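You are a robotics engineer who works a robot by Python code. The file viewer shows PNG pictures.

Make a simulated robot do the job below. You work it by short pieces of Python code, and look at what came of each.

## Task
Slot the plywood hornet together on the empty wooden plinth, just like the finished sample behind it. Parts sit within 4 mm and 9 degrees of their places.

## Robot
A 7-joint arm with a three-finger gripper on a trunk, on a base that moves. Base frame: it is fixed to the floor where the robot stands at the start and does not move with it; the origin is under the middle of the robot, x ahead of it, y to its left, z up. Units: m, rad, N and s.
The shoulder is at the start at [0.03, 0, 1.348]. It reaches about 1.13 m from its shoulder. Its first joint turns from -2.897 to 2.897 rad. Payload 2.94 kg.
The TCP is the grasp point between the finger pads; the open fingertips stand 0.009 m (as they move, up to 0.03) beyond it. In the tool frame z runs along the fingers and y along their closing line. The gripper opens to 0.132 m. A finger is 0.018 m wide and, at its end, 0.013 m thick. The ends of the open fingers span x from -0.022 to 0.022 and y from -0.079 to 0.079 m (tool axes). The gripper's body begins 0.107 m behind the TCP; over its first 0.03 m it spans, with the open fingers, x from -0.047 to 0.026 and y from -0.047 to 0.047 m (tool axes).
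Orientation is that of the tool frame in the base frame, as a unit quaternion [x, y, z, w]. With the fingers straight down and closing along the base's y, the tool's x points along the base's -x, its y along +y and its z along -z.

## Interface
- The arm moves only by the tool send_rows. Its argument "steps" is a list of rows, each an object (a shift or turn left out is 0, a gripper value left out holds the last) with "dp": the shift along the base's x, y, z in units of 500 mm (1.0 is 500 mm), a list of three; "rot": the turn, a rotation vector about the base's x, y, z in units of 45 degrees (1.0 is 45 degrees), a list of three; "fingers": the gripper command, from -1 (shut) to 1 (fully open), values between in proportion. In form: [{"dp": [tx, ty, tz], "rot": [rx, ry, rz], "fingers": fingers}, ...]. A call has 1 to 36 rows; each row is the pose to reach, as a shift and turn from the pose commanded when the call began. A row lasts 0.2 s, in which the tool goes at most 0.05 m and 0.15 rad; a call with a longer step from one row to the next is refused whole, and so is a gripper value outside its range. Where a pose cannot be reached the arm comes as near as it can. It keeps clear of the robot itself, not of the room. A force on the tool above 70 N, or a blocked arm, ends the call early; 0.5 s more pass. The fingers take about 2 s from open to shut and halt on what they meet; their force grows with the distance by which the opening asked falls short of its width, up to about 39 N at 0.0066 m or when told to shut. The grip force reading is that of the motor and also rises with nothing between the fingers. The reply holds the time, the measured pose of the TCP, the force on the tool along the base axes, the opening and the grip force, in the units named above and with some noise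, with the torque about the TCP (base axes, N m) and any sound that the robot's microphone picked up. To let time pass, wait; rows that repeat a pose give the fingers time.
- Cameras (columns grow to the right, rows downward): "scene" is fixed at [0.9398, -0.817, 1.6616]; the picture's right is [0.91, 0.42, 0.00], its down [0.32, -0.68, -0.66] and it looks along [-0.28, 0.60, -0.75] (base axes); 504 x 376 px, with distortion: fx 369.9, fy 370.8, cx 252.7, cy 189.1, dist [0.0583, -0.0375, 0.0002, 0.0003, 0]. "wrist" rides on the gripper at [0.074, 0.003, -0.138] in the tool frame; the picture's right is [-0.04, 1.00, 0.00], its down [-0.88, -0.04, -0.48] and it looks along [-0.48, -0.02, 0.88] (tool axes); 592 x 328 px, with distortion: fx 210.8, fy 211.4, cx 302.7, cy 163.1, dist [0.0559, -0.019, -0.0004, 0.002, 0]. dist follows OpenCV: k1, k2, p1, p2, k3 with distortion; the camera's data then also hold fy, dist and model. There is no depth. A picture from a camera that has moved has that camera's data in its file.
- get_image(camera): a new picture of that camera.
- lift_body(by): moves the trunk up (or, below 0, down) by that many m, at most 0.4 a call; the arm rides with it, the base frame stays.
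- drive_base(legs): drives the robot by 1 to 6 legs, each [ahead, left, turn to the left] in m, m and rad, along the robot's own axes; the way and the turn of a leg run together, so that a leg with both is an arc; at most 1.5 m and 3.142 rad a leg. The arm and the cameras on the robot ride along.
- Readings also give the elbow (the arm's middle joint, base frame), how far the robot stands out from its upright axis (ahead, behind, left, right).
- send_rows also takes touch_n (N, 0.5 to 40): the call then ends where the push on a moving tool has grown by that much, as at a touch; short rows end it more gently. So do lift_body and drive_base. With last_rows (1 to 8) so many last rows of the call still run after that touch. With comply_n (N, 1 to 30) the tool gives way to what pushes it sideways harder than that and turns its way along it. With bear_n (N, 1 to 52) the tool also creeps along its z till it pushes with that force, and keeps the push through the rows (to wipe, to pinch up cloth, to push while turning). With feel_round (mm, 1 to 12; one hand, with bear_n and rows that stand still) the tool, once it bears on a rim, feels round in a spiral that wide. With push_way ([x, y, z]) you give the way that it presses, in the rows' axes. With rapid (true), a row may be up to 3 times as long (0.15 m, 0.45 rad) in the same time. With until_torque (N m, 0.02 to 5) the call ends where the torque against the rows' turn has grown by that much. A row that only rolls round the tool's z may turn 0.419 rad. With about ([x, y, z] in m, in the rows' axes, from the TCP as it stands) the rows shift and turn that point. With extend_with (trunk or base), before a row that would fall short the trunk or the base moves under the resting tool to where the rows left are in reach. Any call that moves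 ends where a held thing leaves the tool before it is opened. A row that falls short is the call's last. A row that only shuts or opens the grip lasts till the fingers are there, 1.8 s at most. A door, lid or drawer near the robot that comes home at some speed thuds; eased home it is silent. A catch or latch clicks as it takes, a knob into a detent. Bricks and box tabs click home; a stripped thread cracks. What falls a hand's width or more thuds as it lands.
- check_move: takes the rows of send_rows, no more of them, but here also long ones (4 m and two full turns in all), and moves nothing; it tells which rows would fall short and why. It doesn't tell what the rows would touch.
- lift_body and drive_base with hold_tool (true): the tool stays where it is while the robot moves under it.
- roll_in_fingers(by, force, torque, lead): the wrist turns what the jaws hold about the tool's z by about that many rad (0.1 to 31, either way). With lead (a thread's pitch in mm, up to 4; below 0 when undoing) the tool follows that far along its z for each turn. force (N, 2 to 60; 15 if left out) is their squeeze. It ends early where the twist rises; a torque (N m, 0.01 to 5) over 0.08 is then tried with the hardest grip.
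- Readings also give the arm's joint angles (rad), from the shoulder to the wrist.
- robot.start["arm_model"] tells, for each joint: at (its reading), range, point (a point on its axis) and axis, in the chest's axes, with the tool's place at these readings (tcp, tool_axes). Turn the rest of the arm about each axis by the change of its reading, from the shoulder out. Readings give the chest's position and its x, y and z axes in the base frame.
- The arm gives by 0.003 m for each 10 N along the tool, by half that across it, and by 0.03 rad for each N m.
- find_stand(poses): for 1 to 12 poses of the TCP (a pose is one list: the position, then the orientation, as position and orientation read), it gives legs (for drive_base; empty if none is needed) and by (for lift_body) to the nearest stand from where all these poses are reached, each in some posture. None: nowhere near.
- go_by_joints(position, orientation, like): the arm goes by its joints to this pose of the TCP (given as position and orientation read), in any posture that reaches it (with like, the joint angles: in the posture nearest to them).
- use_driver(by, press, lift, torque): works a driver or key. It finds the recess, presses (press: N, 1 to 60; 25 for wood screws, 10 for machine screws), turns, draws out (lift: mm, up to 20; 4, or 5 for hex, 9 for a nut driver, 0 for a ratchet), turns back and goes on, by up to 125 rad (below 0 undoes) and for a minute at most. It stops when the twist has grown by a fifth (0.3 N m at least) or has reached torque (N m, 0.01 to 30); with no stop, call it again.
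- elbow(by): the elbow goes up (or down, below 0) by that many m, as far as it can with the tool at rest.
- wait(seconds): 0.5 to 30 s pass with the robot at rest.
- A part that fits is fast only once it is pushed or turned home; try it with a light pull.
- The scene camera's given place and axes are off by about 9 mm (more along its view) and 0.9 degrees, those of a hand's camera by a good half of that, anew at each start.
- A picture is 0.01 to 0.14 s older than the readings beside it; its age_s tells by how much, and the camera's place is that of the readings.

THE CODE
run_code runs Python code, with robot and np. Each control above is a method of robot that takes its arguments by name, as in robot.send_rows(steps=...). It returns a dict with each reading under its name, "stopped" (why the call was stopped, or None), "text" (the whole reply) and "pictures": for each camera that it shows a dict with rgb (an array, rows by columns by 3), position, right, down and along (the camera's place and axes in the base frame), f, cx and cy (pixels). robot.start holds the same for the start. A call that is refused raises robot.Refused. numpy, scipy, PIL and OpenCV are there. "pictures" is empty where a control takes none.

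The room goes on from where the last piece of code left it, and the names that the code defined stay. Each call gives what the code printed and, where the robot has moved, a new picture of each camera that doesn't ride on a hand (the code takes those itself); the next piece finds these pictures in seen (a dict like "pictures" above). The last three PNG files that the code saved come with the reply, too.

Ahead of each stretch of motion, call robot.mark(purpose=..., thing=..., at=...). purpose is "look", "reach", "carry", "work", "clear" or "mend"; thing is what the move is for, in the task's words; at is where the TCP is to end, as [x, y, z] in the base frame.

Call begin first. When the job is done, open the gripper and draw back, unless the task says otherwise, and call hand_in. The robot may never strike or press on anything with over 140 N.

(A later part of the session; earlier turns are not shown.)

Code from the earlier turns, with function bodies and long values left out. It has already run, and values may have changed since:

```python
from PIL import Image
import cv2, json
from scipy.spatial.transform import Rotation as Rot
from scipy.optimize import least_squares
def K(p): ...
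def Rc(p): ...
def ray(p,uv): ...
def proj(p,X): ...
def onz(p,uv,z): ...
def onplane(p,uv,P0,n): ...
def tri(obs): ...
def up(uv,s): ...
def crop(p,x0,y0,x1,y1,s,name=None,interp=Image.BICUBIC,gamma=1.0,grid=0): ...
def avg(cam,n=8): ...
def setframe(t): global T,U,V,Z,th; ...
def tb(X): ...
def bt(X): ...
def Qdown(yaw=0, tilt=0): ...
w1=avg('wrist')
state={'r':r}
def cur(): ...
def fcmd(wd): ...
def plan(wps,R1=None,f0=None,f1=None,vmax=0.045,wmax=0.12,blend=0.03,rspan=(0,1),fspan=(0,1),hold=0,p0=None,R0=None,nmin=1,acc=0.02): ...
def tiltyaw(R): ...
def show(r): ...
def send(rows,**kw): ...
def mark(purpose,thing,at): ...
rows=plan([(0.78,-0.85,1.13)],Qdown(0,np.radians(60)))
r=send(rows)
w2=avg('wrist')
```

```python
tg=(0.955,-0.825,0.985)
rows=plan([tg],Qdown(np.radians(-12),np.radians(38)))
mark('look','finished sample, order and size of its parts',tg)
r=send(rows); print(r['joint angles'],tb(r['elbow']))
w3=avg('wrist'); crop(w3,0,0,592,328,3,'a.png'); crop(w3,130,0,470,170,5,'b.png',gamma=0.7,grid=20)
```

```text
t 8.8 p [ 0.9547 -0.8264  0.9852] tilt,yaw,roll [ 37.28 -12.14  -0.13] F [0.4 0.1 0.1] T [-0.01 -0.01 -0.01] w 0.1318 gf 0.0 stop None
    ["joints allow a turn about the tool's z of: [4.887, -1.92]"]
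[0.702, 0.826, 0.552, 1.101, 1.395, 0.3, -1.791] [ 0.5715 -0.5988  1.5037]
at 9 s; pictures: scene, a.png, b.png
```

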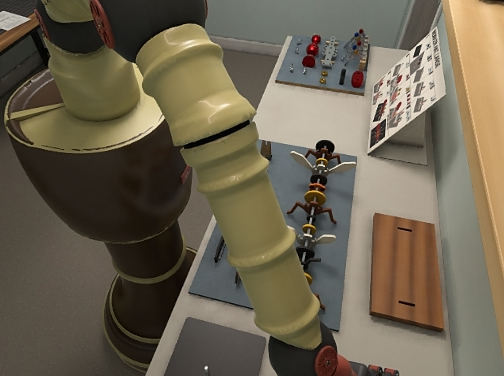

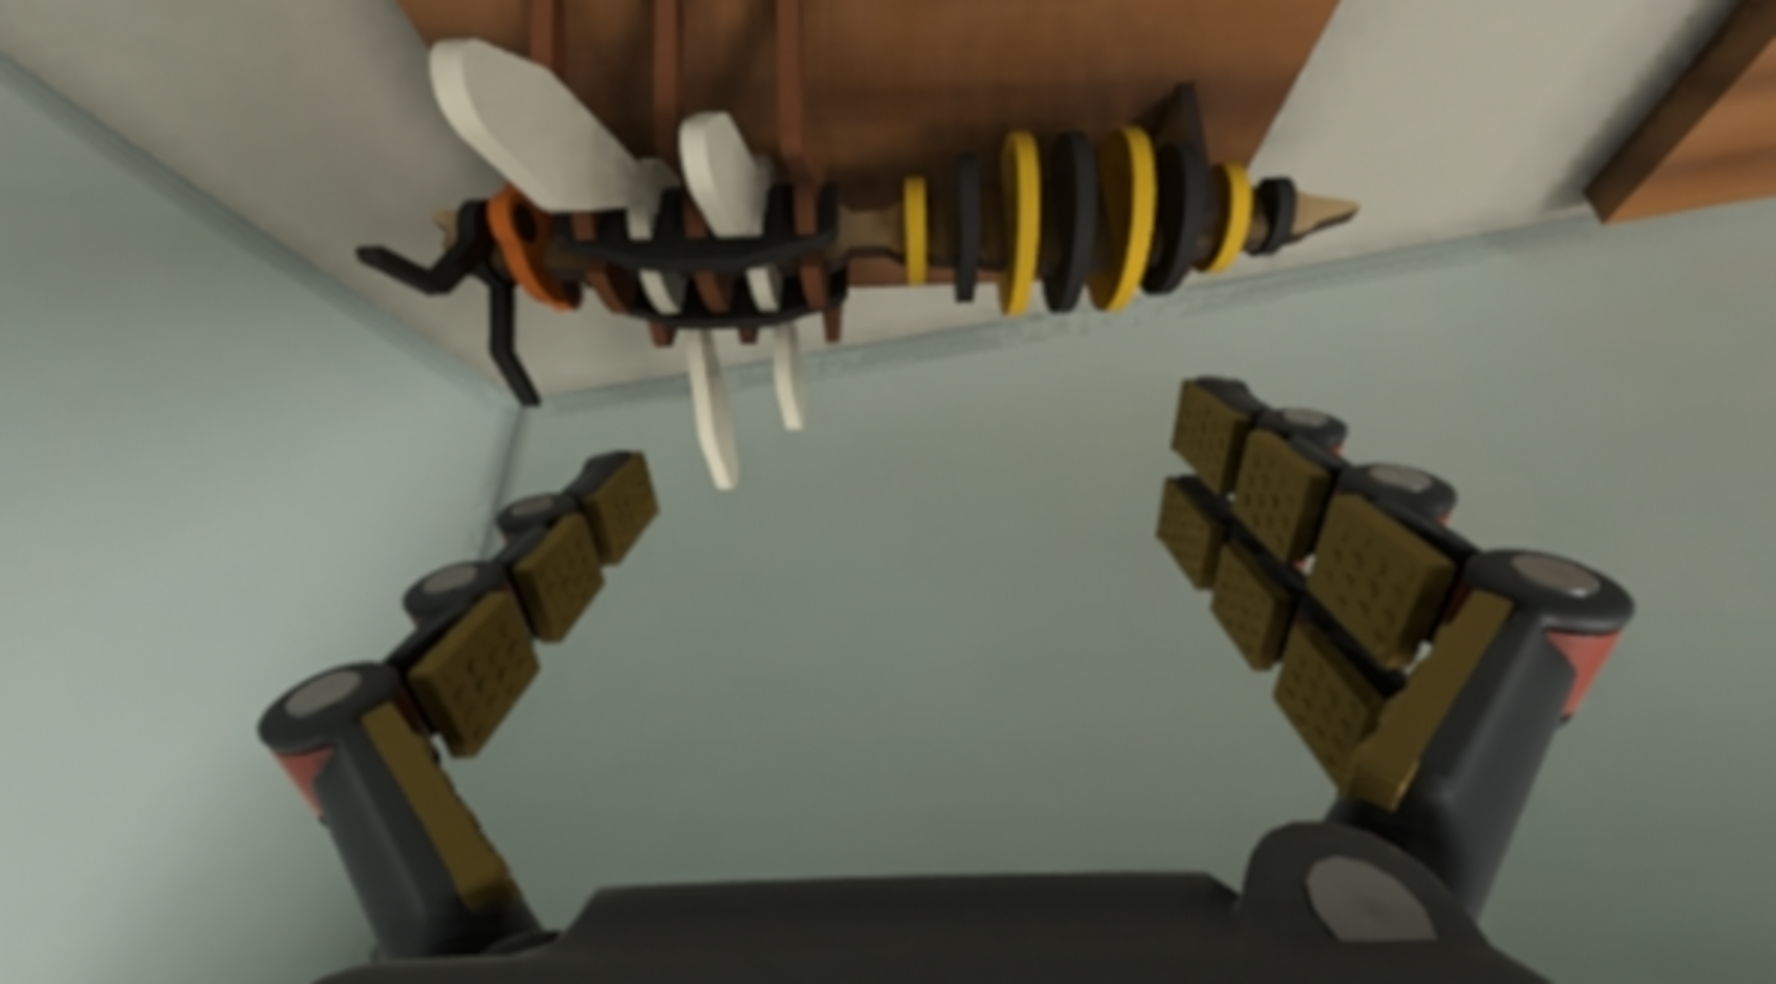

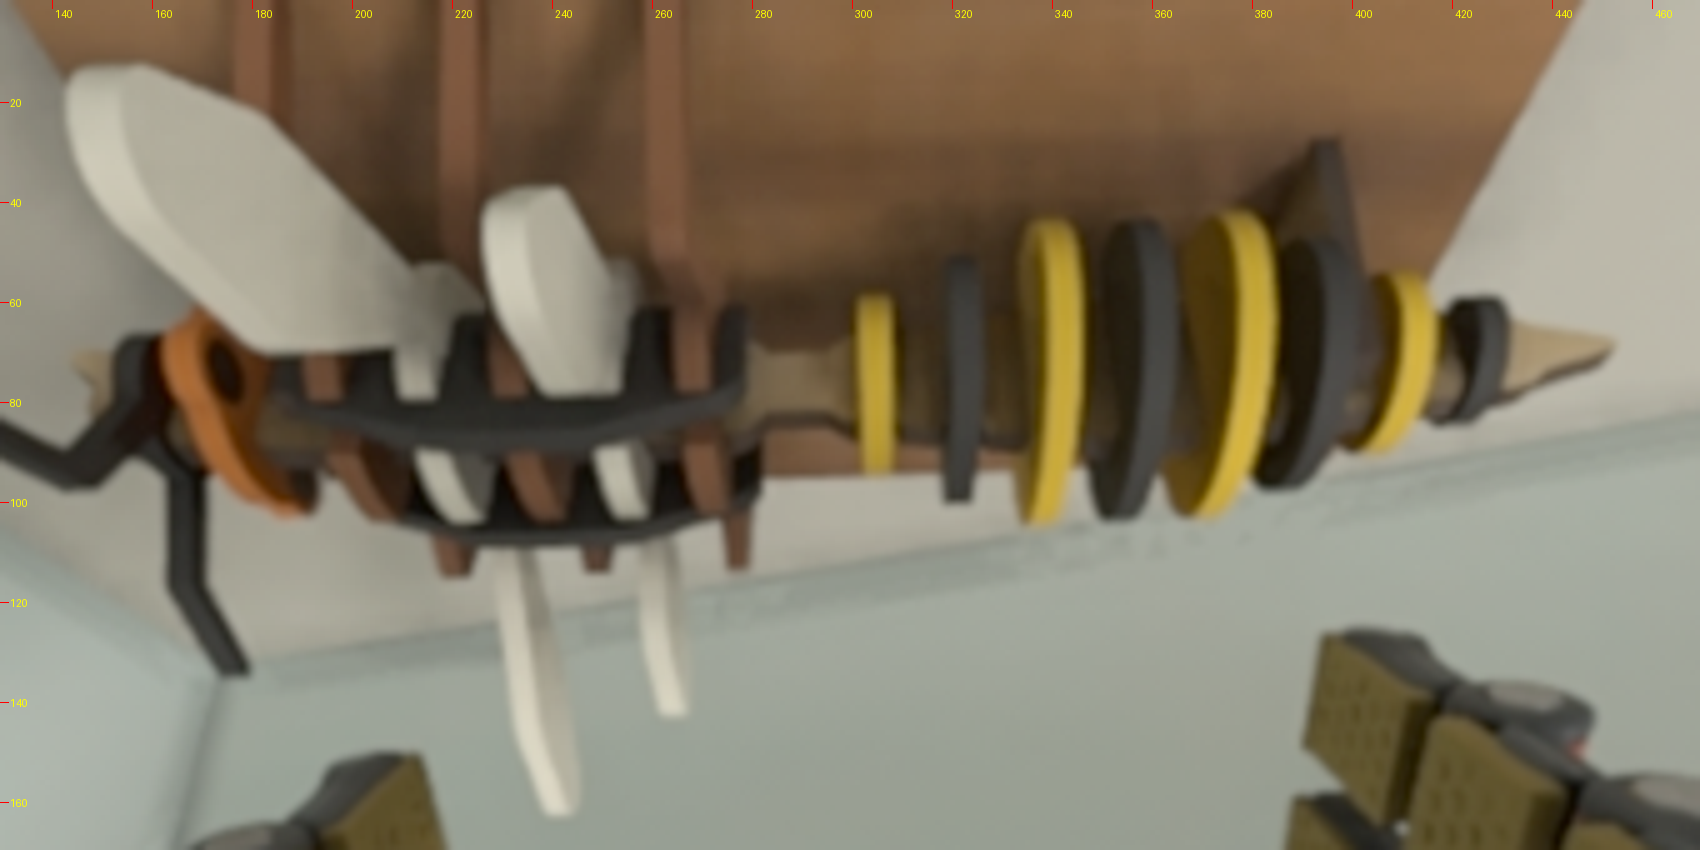

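```python
tg=(0.945,-0.81,0.995)
rows=plan([tg],Qdown(np.radians(-10),np.radians(7)))
print(robot.check_move(steps=rows)['text'])
mark('look','finished sample, leg spans from above',tg)
r=send(rows); print(r['joint angles'],tb(r['elbow']))
w4=avg('wrist'); crop(w4,0,0,592,328,3,'a.png'); crop(w4,150,0,450,210,5,'b.png',gamma=0.7,grid=20)
```

```text
every row is in reach
t 10.7 p [ 0.9472 -0.8108  0.9938] tilt,yaw,roll [ 6.64 -9.95 -0.14] F [ 0.6 -0.4  0.4] T [-0.   -0.01  0.01] w 0.1318 gf 0.0 stop None
    ["joints allow a turn about the tool's z of: [3.491, -2.443]"]
[0.614, 1.187, -0.037, 1.073, 0.073, 0.803, -0.496] [ 0.6193 -0.5938  1.4846]
at 11 s; pictures: scene, a.png, b.png
```

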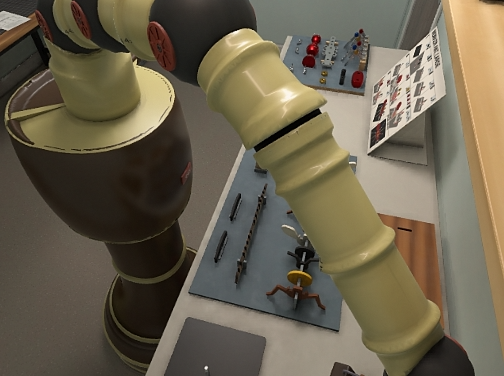

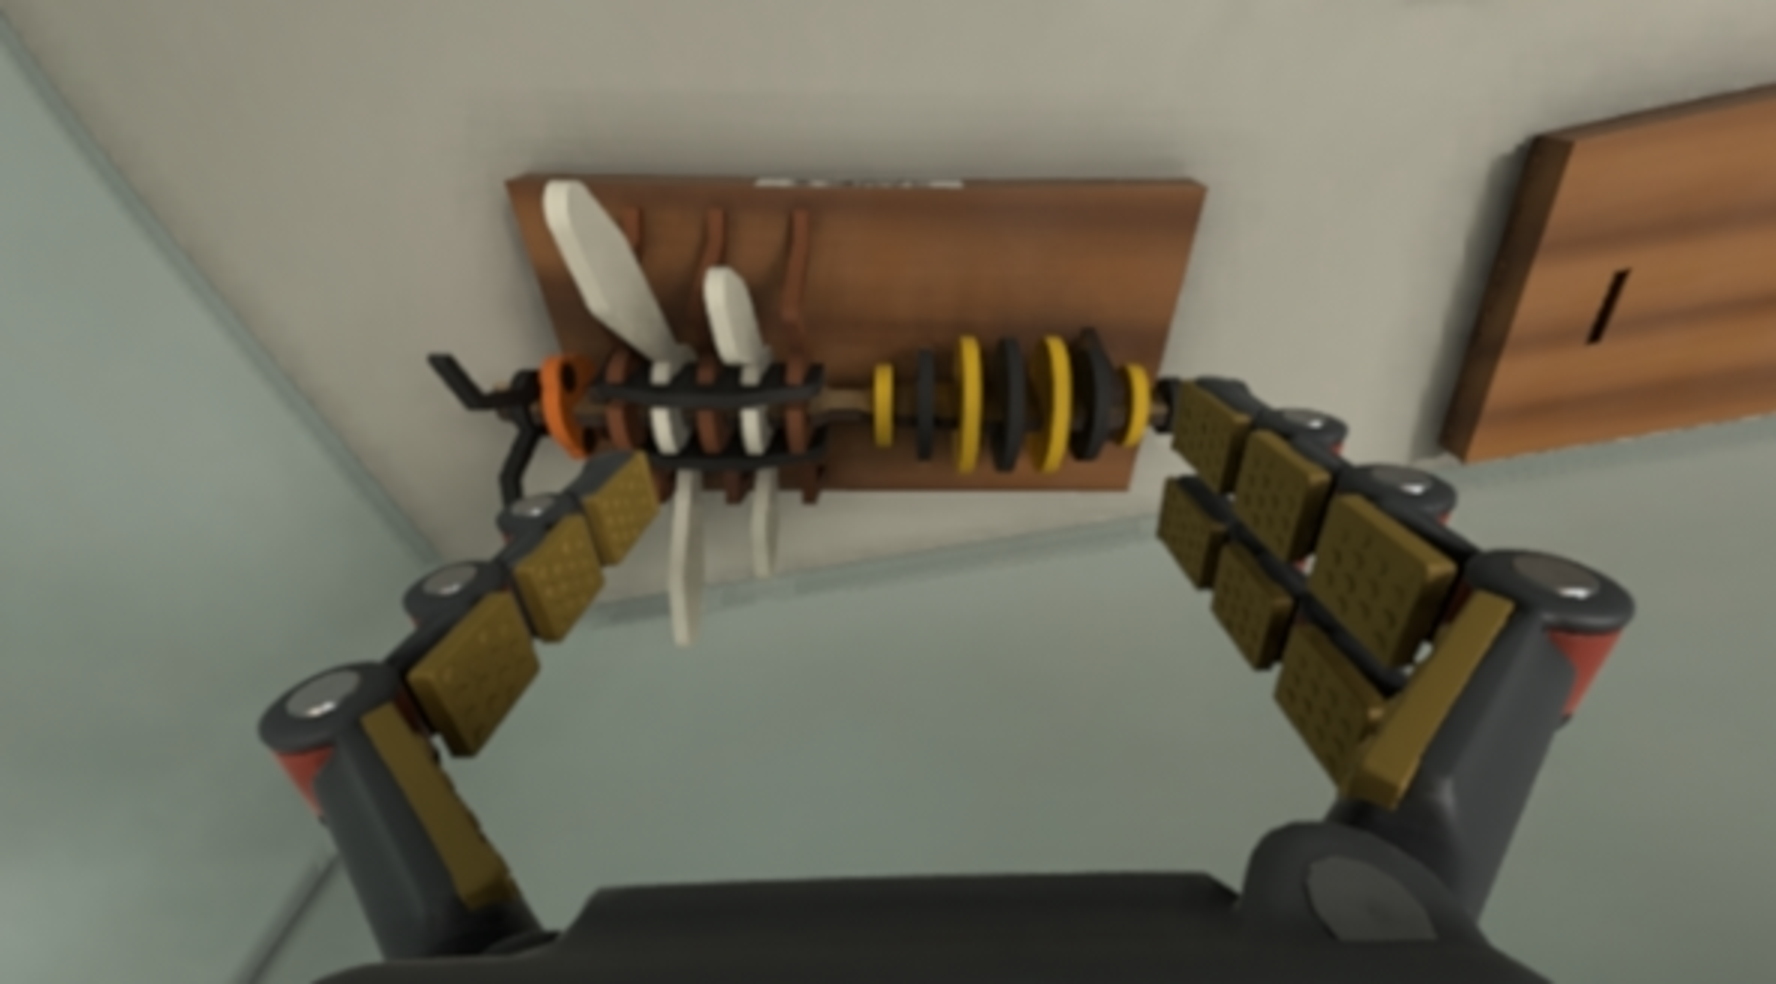

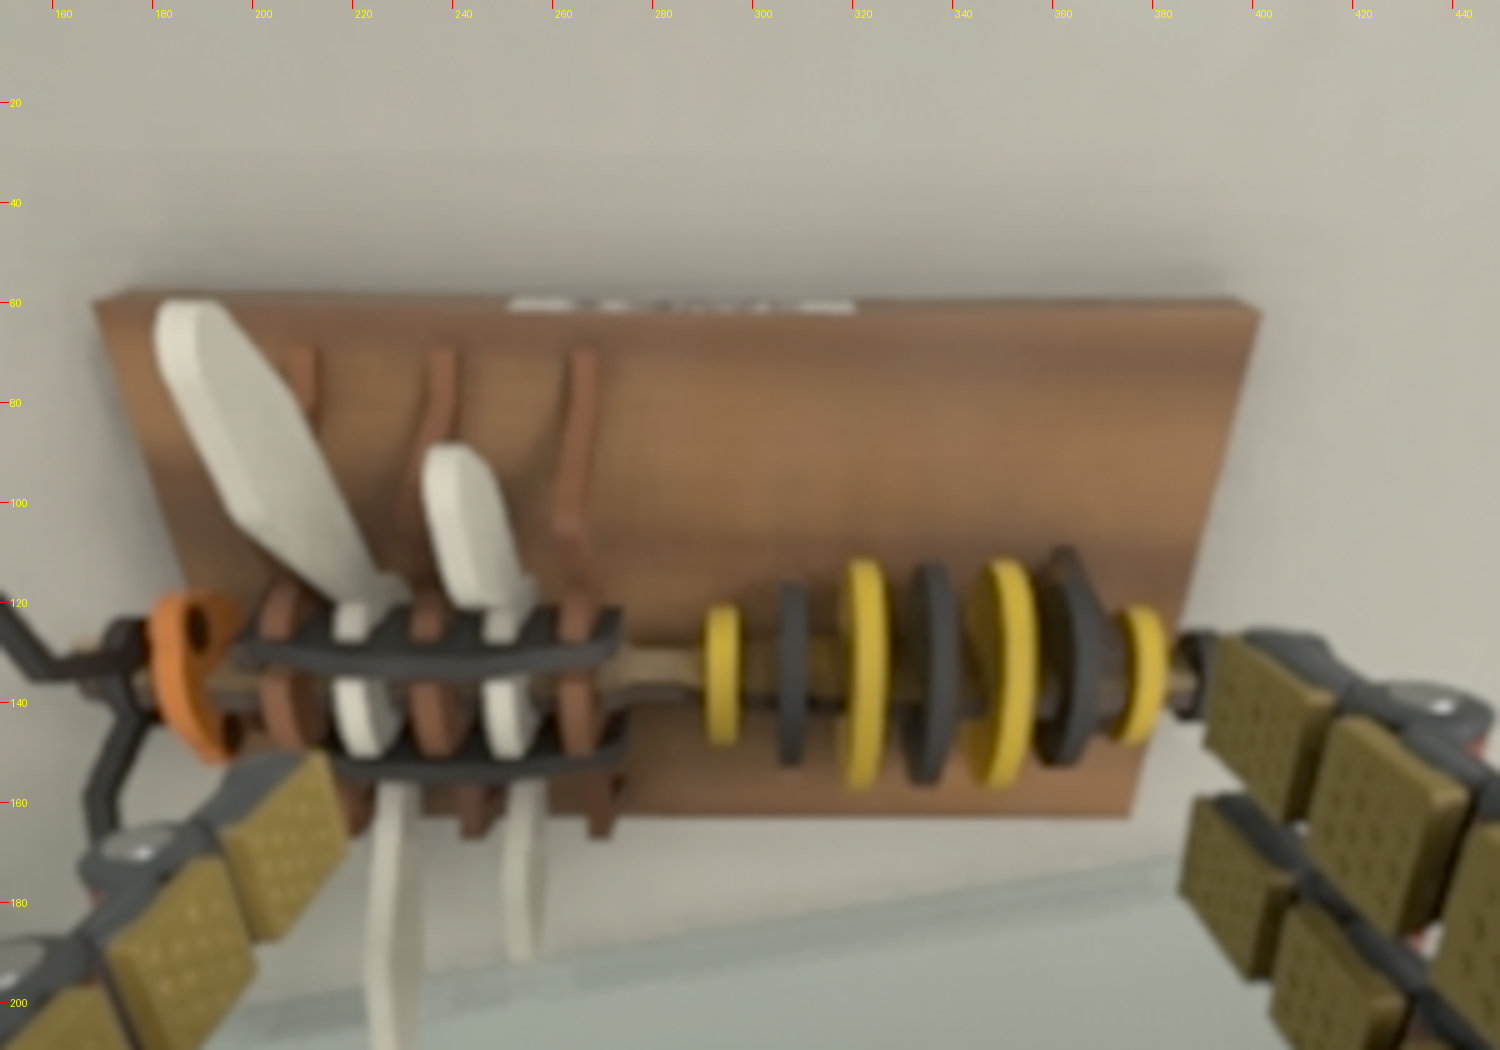

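```python
tg=(0.90,-0.43,0.985)
rows=plan([tg],Qdown(0,0))
mark('reach','first post, passing the empty plinth and the rack',tg)
r=send(rows); print(r['joint angles'],tb(r['elbow']))
w5=avg('wrist'); crop(w5,0,0,592,328,3,'a.png'); 
for i in range(4):
    rr=robot.get_image(camera='wrist'); p=rr['pictures']['wrist']; print(p['position'],p['right'],p['along'])
print(rr.keys())
```

```text
t 14.0 p [ 0.8993 -0.4291  0.9849] tilt,yaw,roll [ 0.11 -0.07 -0.01] F [-0.6  0.6  0.3] T [-0.01  0.03  0.  ] w 0.1318 gf 0.0 stop None
    ["joints allow a turn about the tool's z of: [3.142, -2.793]"]
[0.129, 0.812, 0.192, 1.588, 0.003, 0.541, -0.136] [ 0.6445 -0.3986  1.5884]
[ 0.8887 -0.2721  1.1206] [-0.1392  0.9903 -0.0015] [ 0.4735  0.0654 -0.8784]
[ 0.8887 -0.2721  1.1206] [-0.1392  0.9903 -0.0015] [ 0.4735  0.0654 -0.8784]
[ 0.8887 -0.2721  1.1206] [-0.1392  0.9903 -0.0015] [ 0.4735  0.0654 -0.8784]
[ 0.8887 -0.2721  1.1206] [-0.1392  0.9903 -0.0015] [ 0.4735  0.0654 -0.8784]
dict_keys(['stopped', 'text', 'taken', 'pictures'])
at 14 s; pictures: scene, a.png
```

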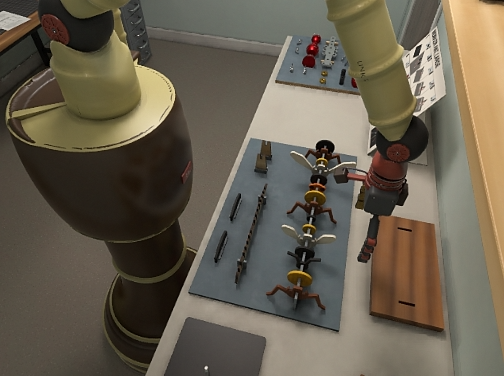

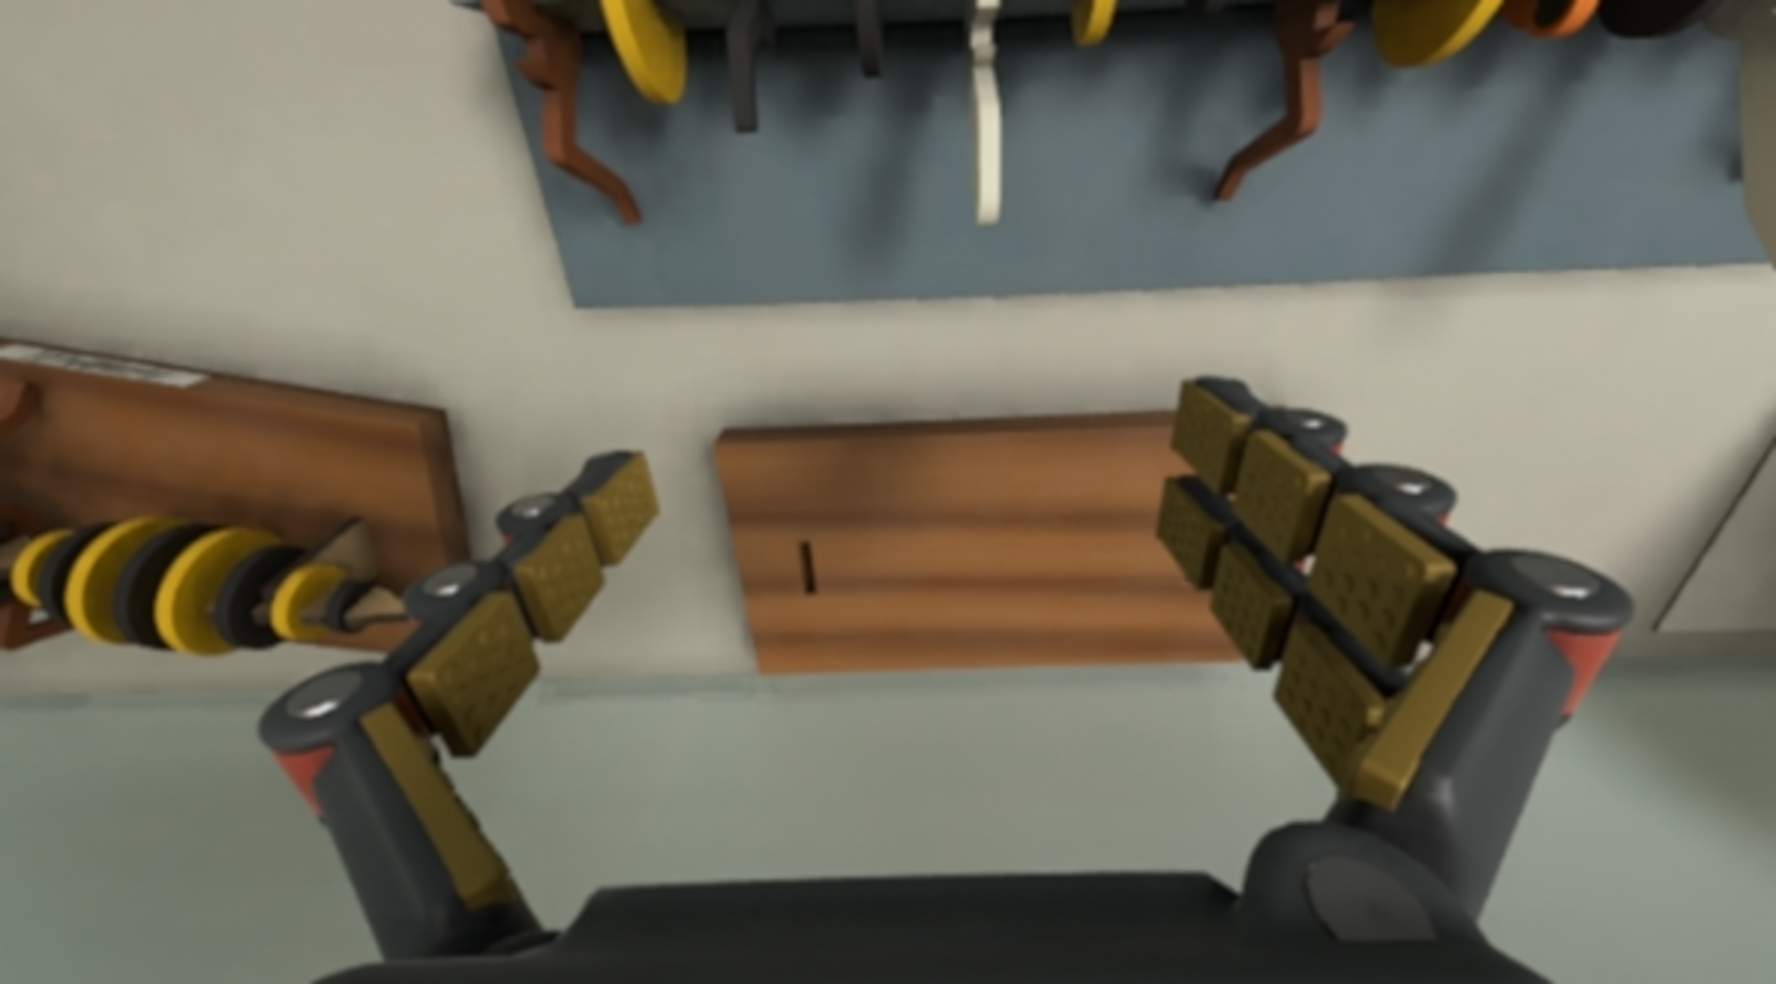

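```python
tg=(0.70,-0.24,0.99)
rows=plan([tg],Qdown(0,0),f0=1.0,f1=fcmd(0.028),hold=1)
mark('reach','first post',tg)
r=send(rows); print(r['joint angles'],tb(r['elbow']))
w6=avg('wrist'); crop(w6,0,0,592,328,3,'a.png'); s6=avg('scene'); crop(s6,200,40,380,260,5,'b.png',gamma=0.8,grid=20)
```

```text
t 16.4 p [ 0.6999 -0.2408  0.9913] tilt,yaw,roll [0.02 0.15 0.23] F [ 0.5  0.3 -0.2] T [-0.    0.03  0.03] w 0.0274 gf 0.0 stop None
    ["joints allow a turn about the tool's z of: [2.793, -3.142]"]
[-0.241, 0.494, 0.382, 2.049, 0.026, 0.211, 0.209] [ 0.5687 -0.2739  1.6575]
at 16 s; pictures: scene, a.png, b.png
```

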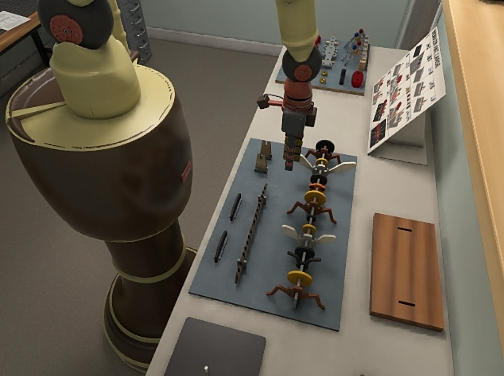

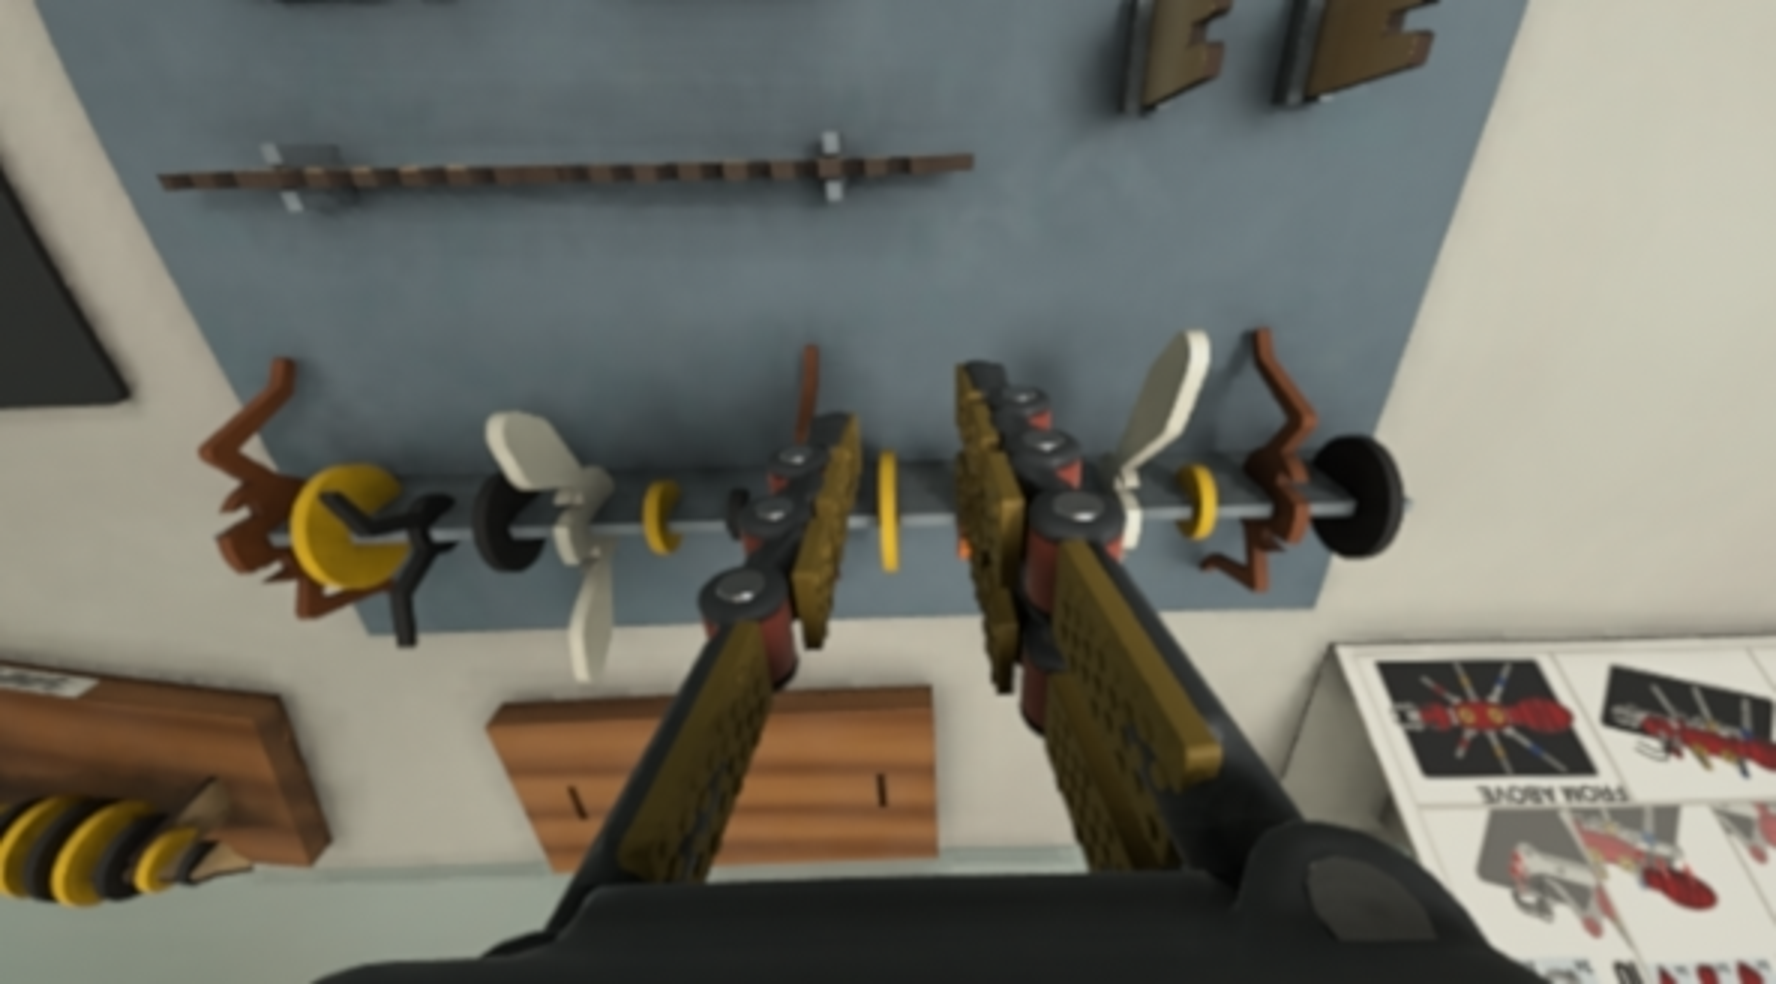

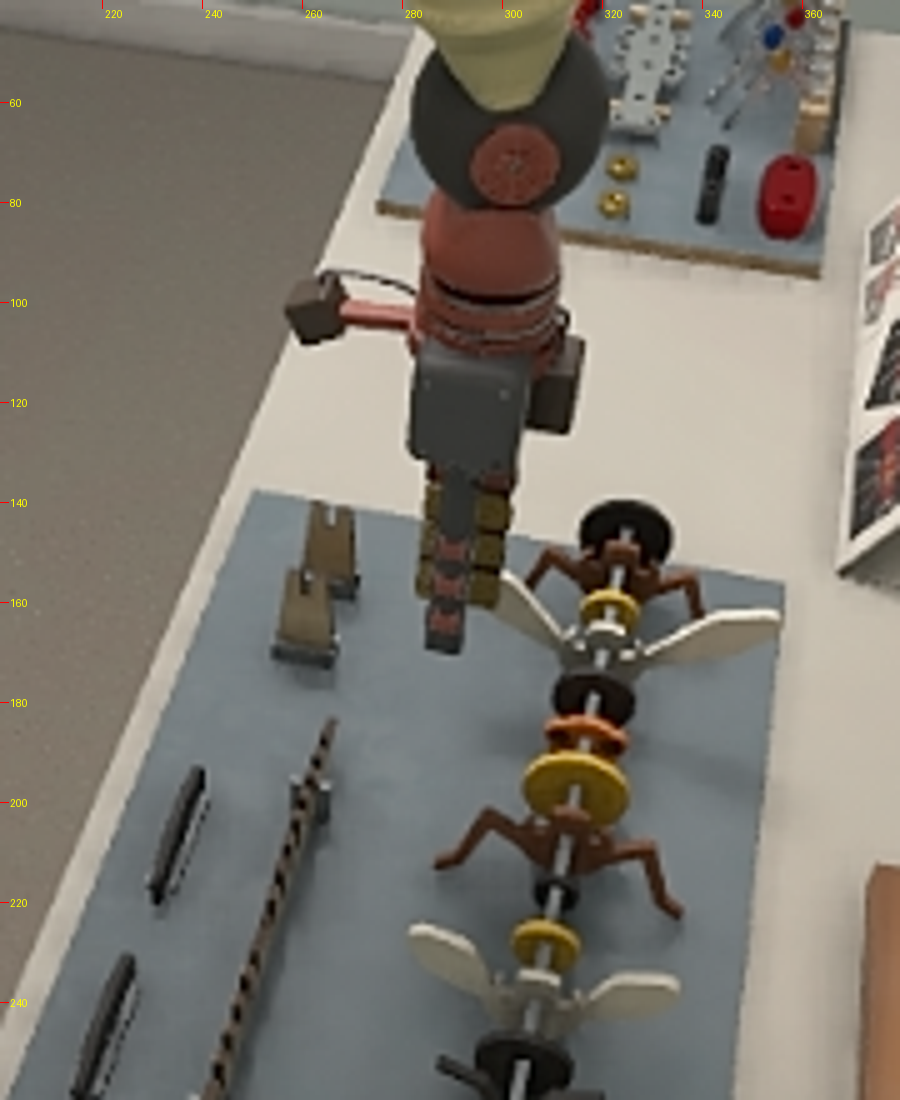

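```python
mounts=[]
def addmount(r,p):
    R=Rot.from_quat(r['orientation']); mounts.append((R.inv().apply(p['position']-np.array(r['position'])),(R.inv()*Rot.from_matrix(Rc(p)))))
addmount(robot.start,robot.start['pictures']['wrist']); addmount(state['r'],w6)
for m in mounts: print(m[0],m[1].as_matrix().T.round(4).tolist())
W={1:w1,2:w2,3:w3,4:w4,5:w5,6:w6}
pts={'PA':{4:(1573,141),5:(714,444),6:(487,727)},
'PD':{4:(1465,463),5:(760,674),3:(1608,223),2:(1314,76),1:(1156,797)},
'PC':{6:(938,856),2:(1726,53)},
's1a':{4:(1622,270),5:(805,541),6:(572,787),1:(1208,737)},
's1b':{4:(1592,343),5:(812,593),6:(583,818),1:(1204,758)},
'SA':{4:(505,182),1:(727,642)},
'SB':{4:(1207,187),5:(417,421),6:(254,710),1:(1029,683)},
'SC':{4:(1128,491),6:(312,865)},
'TD':{1:(1119,629),5:(575,307),6:(368,635)},
'tail':{1:(1036,782),2:(1173,66),3:(1359,206),6:(250,868)},
'forefar':{1:(766,874),2:(776,211),3:(725,489),4:(683,644)},
'hindfar':{1:(811,844),2:(832,172),3:(794,429),4:(763,576)},
'mat':{1:(1071,487),6:(130,401)},
'card':{1:(1737,688),6:(1334,644)}}
def corr(p,d):
    q=dict(p); R=Rc(p); q['position']=p['position']+R@d[:3]; R2=R@Rot.from_rotvec(d[3:6]).as_matrix()
    q['right'],q['down'],q['along']=R2.T; return q
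def res(d):
    out=[]
    for n,o in pts.items():
        if n in('card','mat'): continue
        obs=[(corr(W[k],d),up(uv,3)) for k,uv in o.items()]
        X,_=tri(obs)
        for p,uv in obs: out+=list(proj(p,X)[0]-uv)
    return np.r_[np.array(out)/0.4,d[:3]/0.004,d[3:]/0.006]
sol=least_squares(res,np.zeros(6),loss='soft_l1',x_scale=0.001); dc=sol.x; print(dc, np.sqrt(np.diag(np.linalg.inv(sol.jac.T@sol.jac))))
print(np.std(res(np.zeros(6))[:-6])*0.4,np.std(res(dc)[:-6])*0.4)
for n,o in pts.items():
    X,e=tri([(corr(W[k],dc),up(uv,3)) for k,uv in o.items()]); print(n,tb(X),[tuple(x) for x in np.array(e).tolist()])
```

```text
[ 0.0737  0.0032 -0.1386] [[-0.0425, 0.9991, -0.0009], [-0.8793, -0.0378, -0.4748], [-0.4744, -0.0194, 0.8801]]
[ 0.0744  0.0009 -0.136 ] [[-0.0444, 0.999, 0.0004], [-0.879, -0.0389, -0.4752], [-0.4747, -0.0214, 0.8799]]
[-0.0017 -0.0002  0.0001  0.0025  0.003  -0.003 ] [0.0026 0.0013 0.0005 0.0012 0.0011 0.0007]
0.613235128810933 0.4372416917922534
PA [ 0.9563 -0.5355  0.8207] [(0.2, 0.2), (0.2, 0.2), (-0.2, -0.3)]
PD [ 1.1144 -0.5352  0.8215] [(-0.1, -0.2), (0.0, -0.1), (-0.9, -0.5), (0.4, 0.1), (0.1, 0.4)]
PC [ 1.1119 -0.2371  0.8219] [(0.0, 0.2), (0.1, -0.2)]
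s1a [ 1.0176 -0.4957  0.8221] [(0.6, 0.1), (-0.1, 0.8), (-0.2, 0.0), (-0.1, -0.6)]
s1b [ 1.0517 -0.4957  0.8224] [(1.0, -0.7), (-0.2, -0.1), (0.5, 0.2), (-0.5, 0.1)]
SA [ 0.8756 -0.9709  0.8189] [(0.6, -0.3), (-0.3, 0.2)]
SB [ 0.9388 -0.6797  0.8199] [(-1.2, -1.1), (0.4, -0.1), (-0.2, 1.9), (0.2, -0.6)]
SC [ 1.094  -0.7133  0.8218] [(-0.2, -0.4), (0.0, 0.4)]
TD [ 0.888  -0.5937  0.8064] [(-0.1, -0.0), (-0.2, -0.4), (0.3, 0.2)]
tail [ 1.0198 -0.6792  0.8696] [(0.0, -0.2), (0.4, 0.1), (-0.8, 0.9), (-0.0, -0.2)]
forefar [ 1.0541 -0.9371  0.9292] [(0.0, -0.0), (0.3, -0.1), (-0.2, -0.3), (-0.4, 0.5)]
hindfar [ 1.0344 -0.8955  0.9153] [(-0.1, -0.1), (0.2, 0.1), (0.1, -0.1), (-0.2, 0.2)]
mat [ 0.7308 -0.6501  0.8042] [(0.0, -0.2), (-0.0, 0.3)]
card [0.9988 0.0697 0.7603] [(-0.7, -8.6), (0.0, 11.8)]
at 16 s; pictures: none, as the robot has not moved
```

```python
print(state['r']['position'],state['r']['orientation'],w6['position'])
for i in range(3):
    r=robot.wait(seconds=0.5); p=robot.get_image(camera='wrist')['pictures']['wrist']
    R=Rot.from_quat(r['orientation'])
    print(r['t'],r['position'],r['orientation'],p['position'],R.inv().apply(p['position']-np.array(r['position'])),r['chest position'],r['robot x, y, heading'],r['ft_force'],list(r['pictures'].keys()))
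state['r']=r
```

```text
[0.7319, -0.1105, 0.9913] [-0.092, 0.996, 0.002, 0.0] [ 0.6586 -0.1238  1.1273]
16.9 [0.7319, -0.1105, 0.9911] [-0.092, 0.996, 0.002, 0.0] [ 0.6587 -0.1238  1.1272] [ 0.0743  0.0009 -0.1361] [0.306, -0.293, 1.3469] [0.2991, -0.2952, 0.172] [0.2, -0.6, 0.2] []
17.4 [0.7319, -0.1105, 0.9912] [-0.092, 0.996, 0.002, 0.0] [ 0.6587 -0.1238  1.1272] [ 0.0743  0.0009 -0.136 ] [0.3059, -0.293, 1.3469] [0.2991, -0.2952, 0.172] [0.5, 0.1, 0.4] []
17.9 [0.7319, -0.1105, 0.9912] [-0.092, 0.996, 0.002, 0.0] [ 0.6587 -0.1238  1.1272] [ 0.0743  0.0009 -0.136 ] [0.306, -0.293, 1.3469] [0.2991, -0.2952, 0.172] [0.1, -0.5, -0.2] []
at 18 s; pictures: scene
```

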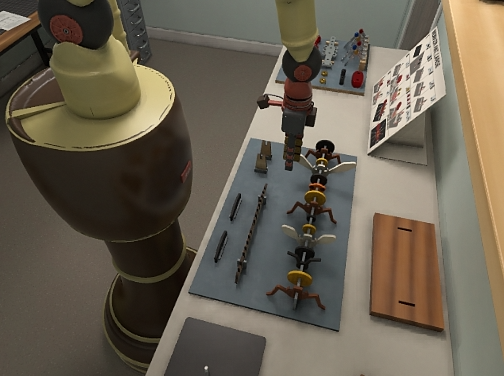

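```python
def Rty(t,y,ro):
    # inverse of tiltyaw, small roll
    f=lambda x:tiltyaw(Rot.from_rotvec(x)*Qdown(np.radians(y),np.radians(t)))-np.array([t,y,ro])
    return Rot.from_rotvec(least_squares(f,np.zeros(3)).x)*Qdown(np.radians(y),np.radians(t))
RD={1:(np.array([0.674,-0.67,1.1502]),Rot.from_quat([-0.088,0.996,0.001,-0.002])),
2:(bt((0.7774,-0.8463,1.1319)),Rty(60.15,0.05,0.18)),3:(bt((0.9547,-0.8264,0.9852)),Rty(37.28,-12.14,-0.13)),
4:(bt((0.9472,-0.8108,0.9938)),Rty(6.64,-9.95,-0.14)),5:(bt((0.8993,-0.4291,0.9849)),Rty(0.11,-0.07,-0.01)),6:(np.array(r['position']),Rot.from_quat(r['orientation']))}
for k,(p,R) in RD.items():
    print(k,R.inv().apply(W[k]['position']-p),(R.inv()*Rot.from_matrix(Rc(W[k]))).as_rotvec(), tb(W[k]['position']-p-R.apply([0.0737,0.0032,-0.1386])))
```

```text
1 [ 0.0721  0.0026 -0.1365] [-0.3842 -0.3997  1.579 ] [ 0.0016 -0.0006 -0.0021]
2 [ 0.0739  0.0015 -0.1376] [-0.3838 -0.3988  1.5775] [ 0.0008 -0.0017 -0.0007]
3 [ 0.0725  0.0033 -0.1373] [-0.3834 -0.3989  1.5762] [ 0.0017 -0.0002 -0.0003]
4 [ 0.0724  0.0035 -0.1375] [-0.3861 -0.3992  1.5768] [ 0.0015  0.     -0.0009]
5 [ 0.0741  0.0009 -0.1358] [-0.3822 -0.4001  1.5748] [-0.0004 -0.0023 -0.0028]
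6 [ 0.0744  0.0009 -0.1361] [-0.3815 -0.3994  1.5788] [-0.0007 -0.0023 -0.0025]
at 18 s; pictures: none, as the robot has not moved
```

```python
from scipy.ndimage import map_coordinates, gaussian_filter
from PIL import ImageDraw
def polymask(polys,s=3):
    im=Image.new('L',(592*s,328*s),0); d=ImageDraw.Draw(im)
    for pl in polys: d.polygon(pl,fill=255)
    m=np.array(im.resize((592,328)))>0
    return cv2.dilate(m.astype(np.uint8),np.ones((7,7)))>0
bot=[(0,984),(320,975),(590,880),(1240,865),(1300,815),(1400,830),(1560,975),(1776,984)]
mopen=polymask([[(645,445),(665,510),(560,645),(545,680),(480,765),(560,930),(380,984),(250,720),(400,590),(490,510),(585,455)],[(1180,372),(1240,372),(1350,420),(1460,480),(1640,590),(1500,930),(1240,900),(1270,700),(1200,610),(1150,530)],bot])
m28=polymask([[(865,410),(865,470),(825,650),(795,690),(715,885),(560,900),(695,600),(740,510),(770,450),(820,410)],[(950,358),(1005,358),(1085,450),(1130,520),(1300,820),(1500,900),(1080,880),(985,690),(952,520)],bot])
def samp(img,xy):
    if img.ndim==2: return map_coordinates(img,[xy[...,1],xy[...,0]],order=3,mode='nearest')
    return np.stack([map_coordinates(img[...,c],[xy[...,1],xy[...,0]],order=3,mode='nearest') for c in range(3)],-1)
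def edgepts(p,A,B,half=2.5,mask=None,step=2.0,thr=6,trim=2):
    t=np.linspace(0,1,200); X=A+np.outer(t,B-A)
    ok=((X-p['position'])@Rc(p))[:,2]; c=(X-p['position'])@Rc(p)
    g=(ok>0.02)&(np.abs(c[:,0]/np.maximum(ok,1e-6))<1.6)&(np.abs(c[:,1]/np.maximum(ok,1e-6))<0.9)
    if g.sum()<3: return np.zeros((0,2))
    uv=proj(p,X[g]); s=np.r_[0,np.cumsum(np.linalg.norm(np.diff(uv,axis=0),axis=1))]
    ss=np.arange(trim,s[-1]-trim,step)
    if len(ss)<1: return np.zeros((0,2))
    q=np.c_[np.interp(ss,s,uv[:,0]),np.interp(ss,s,uv[:,1])]
    tg=np.gradient(uv,axis=0); tg=np.c_[np.interp(ss,s,tg[:,0]),np.interp(ss,s,tg[:,1])]; tg/=np.linalg.norm(tg,axis=1)[:,None]; nn=np.c_[-tg[:,1],tg[:,0]]
    H,Wd=p['rgb'].shape[:2]
    k=(q[:,0]>4)&(q[:,0]<Wd-5)&(q[:,1]>4)&(q[:,1]<H-5); q=q[k]; nn=nn[k]
    if mask is not None and len(q): k=~mask[q[:,1].round().astype(int),q[:,0].round().astype(int)]; q=q[k]; nn=nn[k]
    if not len(q): return np.zeros((0,2))
    o=np.arange(-half-0.5,half+0.51,0.1)
    prof=samp(p['rgbf'],q[:,None,:]+o[None,:,None]*nn[:,None,:])
    gr=np.linalg.norm(prof[:,10:]-prof[:,:-10],axis=2); oo=o[5:-5]
    j=gr.argmax(1); k=(j>0)&(j<len(oo)-1)&(gr.max(1)>thr)
    out=[]
    for i in np.where(k)[0]:
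        a,b,c=gr[i,j[i]-1:j[i]+2]; out.append(q[i]+nn[i]*(oo[j[i]]+0.1*0.5*(a-c)/(a-2*b+c-1e-9)))
    return np.array(out).reshape(-1,2)
def normpts(p,uv): return np.c_[cv2.undistortPointsIter(np.array(uv,float).reshape(-1,1,2),K(p),np.array(p['dist'],float),None,None,(3,50,1e-9)).reshape(-1,2),np.ones(len(uv))]
def linedist(p,N,A,B):
    R=Rc(p); l=np.cross((A-p['position'])@R,(B-p['position'])@R); return N@l/np.hypot(l[0],l[1])*p['f']
def rect(cu,cv,yaw,hu,hv,z):
    c,s=np.cos(yaw),np.sin(yaw); return [bt((cu+a*hu*c-b*hv*s,cv+a*hu*s+b*hv*c,z)) for a,b in((-1,-1),(-1,1),(1,1),(1,-1))]
def model(m):
    P=rect(m[0],m[1],m[2],m[3],m[4],m[5]); S=rect(m[6],m[7],m[8],m[3],m[4],m[5]); Tr=rect(m[9],m[10],m[11],m[12],m[13],m[14]); M=rect(*m[15:21])
    L={}
    for n,Q in(('P',P),('S',S),('T',Tr),('M',M)):
        for i in range(4): L[n+str(i)]=(Q[i],Q[(i+1)%4])
    return L
m0=np.array([1.035,-0.386,0.0,0.08,0.15,0.8215, 0.985,-0.842,np.radians(-12.2), 0.705,-0.30,0.0,0.183,0.293,0.806, 0.64,-0.775,0.0,0.093,0.125,0.804])
def overlay(p,segs,name,s=3,box=None,pts=None,gamma=1):
    box=box or (0,0,p['rgb'].shape[1],p['rgb'].shape[0]); im=crop(p,*box,s,gamma=gamma,grid=20); d=ImageDraw.Draw(im)
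    for A,B in segs:
        X=A+np.outer(np.linspace(0,1,30),B-A); c=(X-p['position'])@Rc(p); g=(c[:,2]>0.02)&(np.hypot(c[:,0],c[:,1])<1.7*c[:,2])
        if g.sum()>1: d.line([tuple(x) for x in ((proj(p,X[g])-box[:2]+0.5)*s).tolist()],fill=(255,0,255))
    if pts is not None:
        for x,y in (np.array(pts)-box[:2]+0.5)*s: d.ellipse([x-1.5,y-1.5,x+1.5,y+1.5],fill=(0,255,0))
    if name: im.save(name)
    return im
overlay(corr(w1,dc),model(m0).values(),'a.png'); overlay(corr(w6,dc),model(m0).values(),'b.png')
```

```text
at 18 s; pictures: a.png, b.png
```

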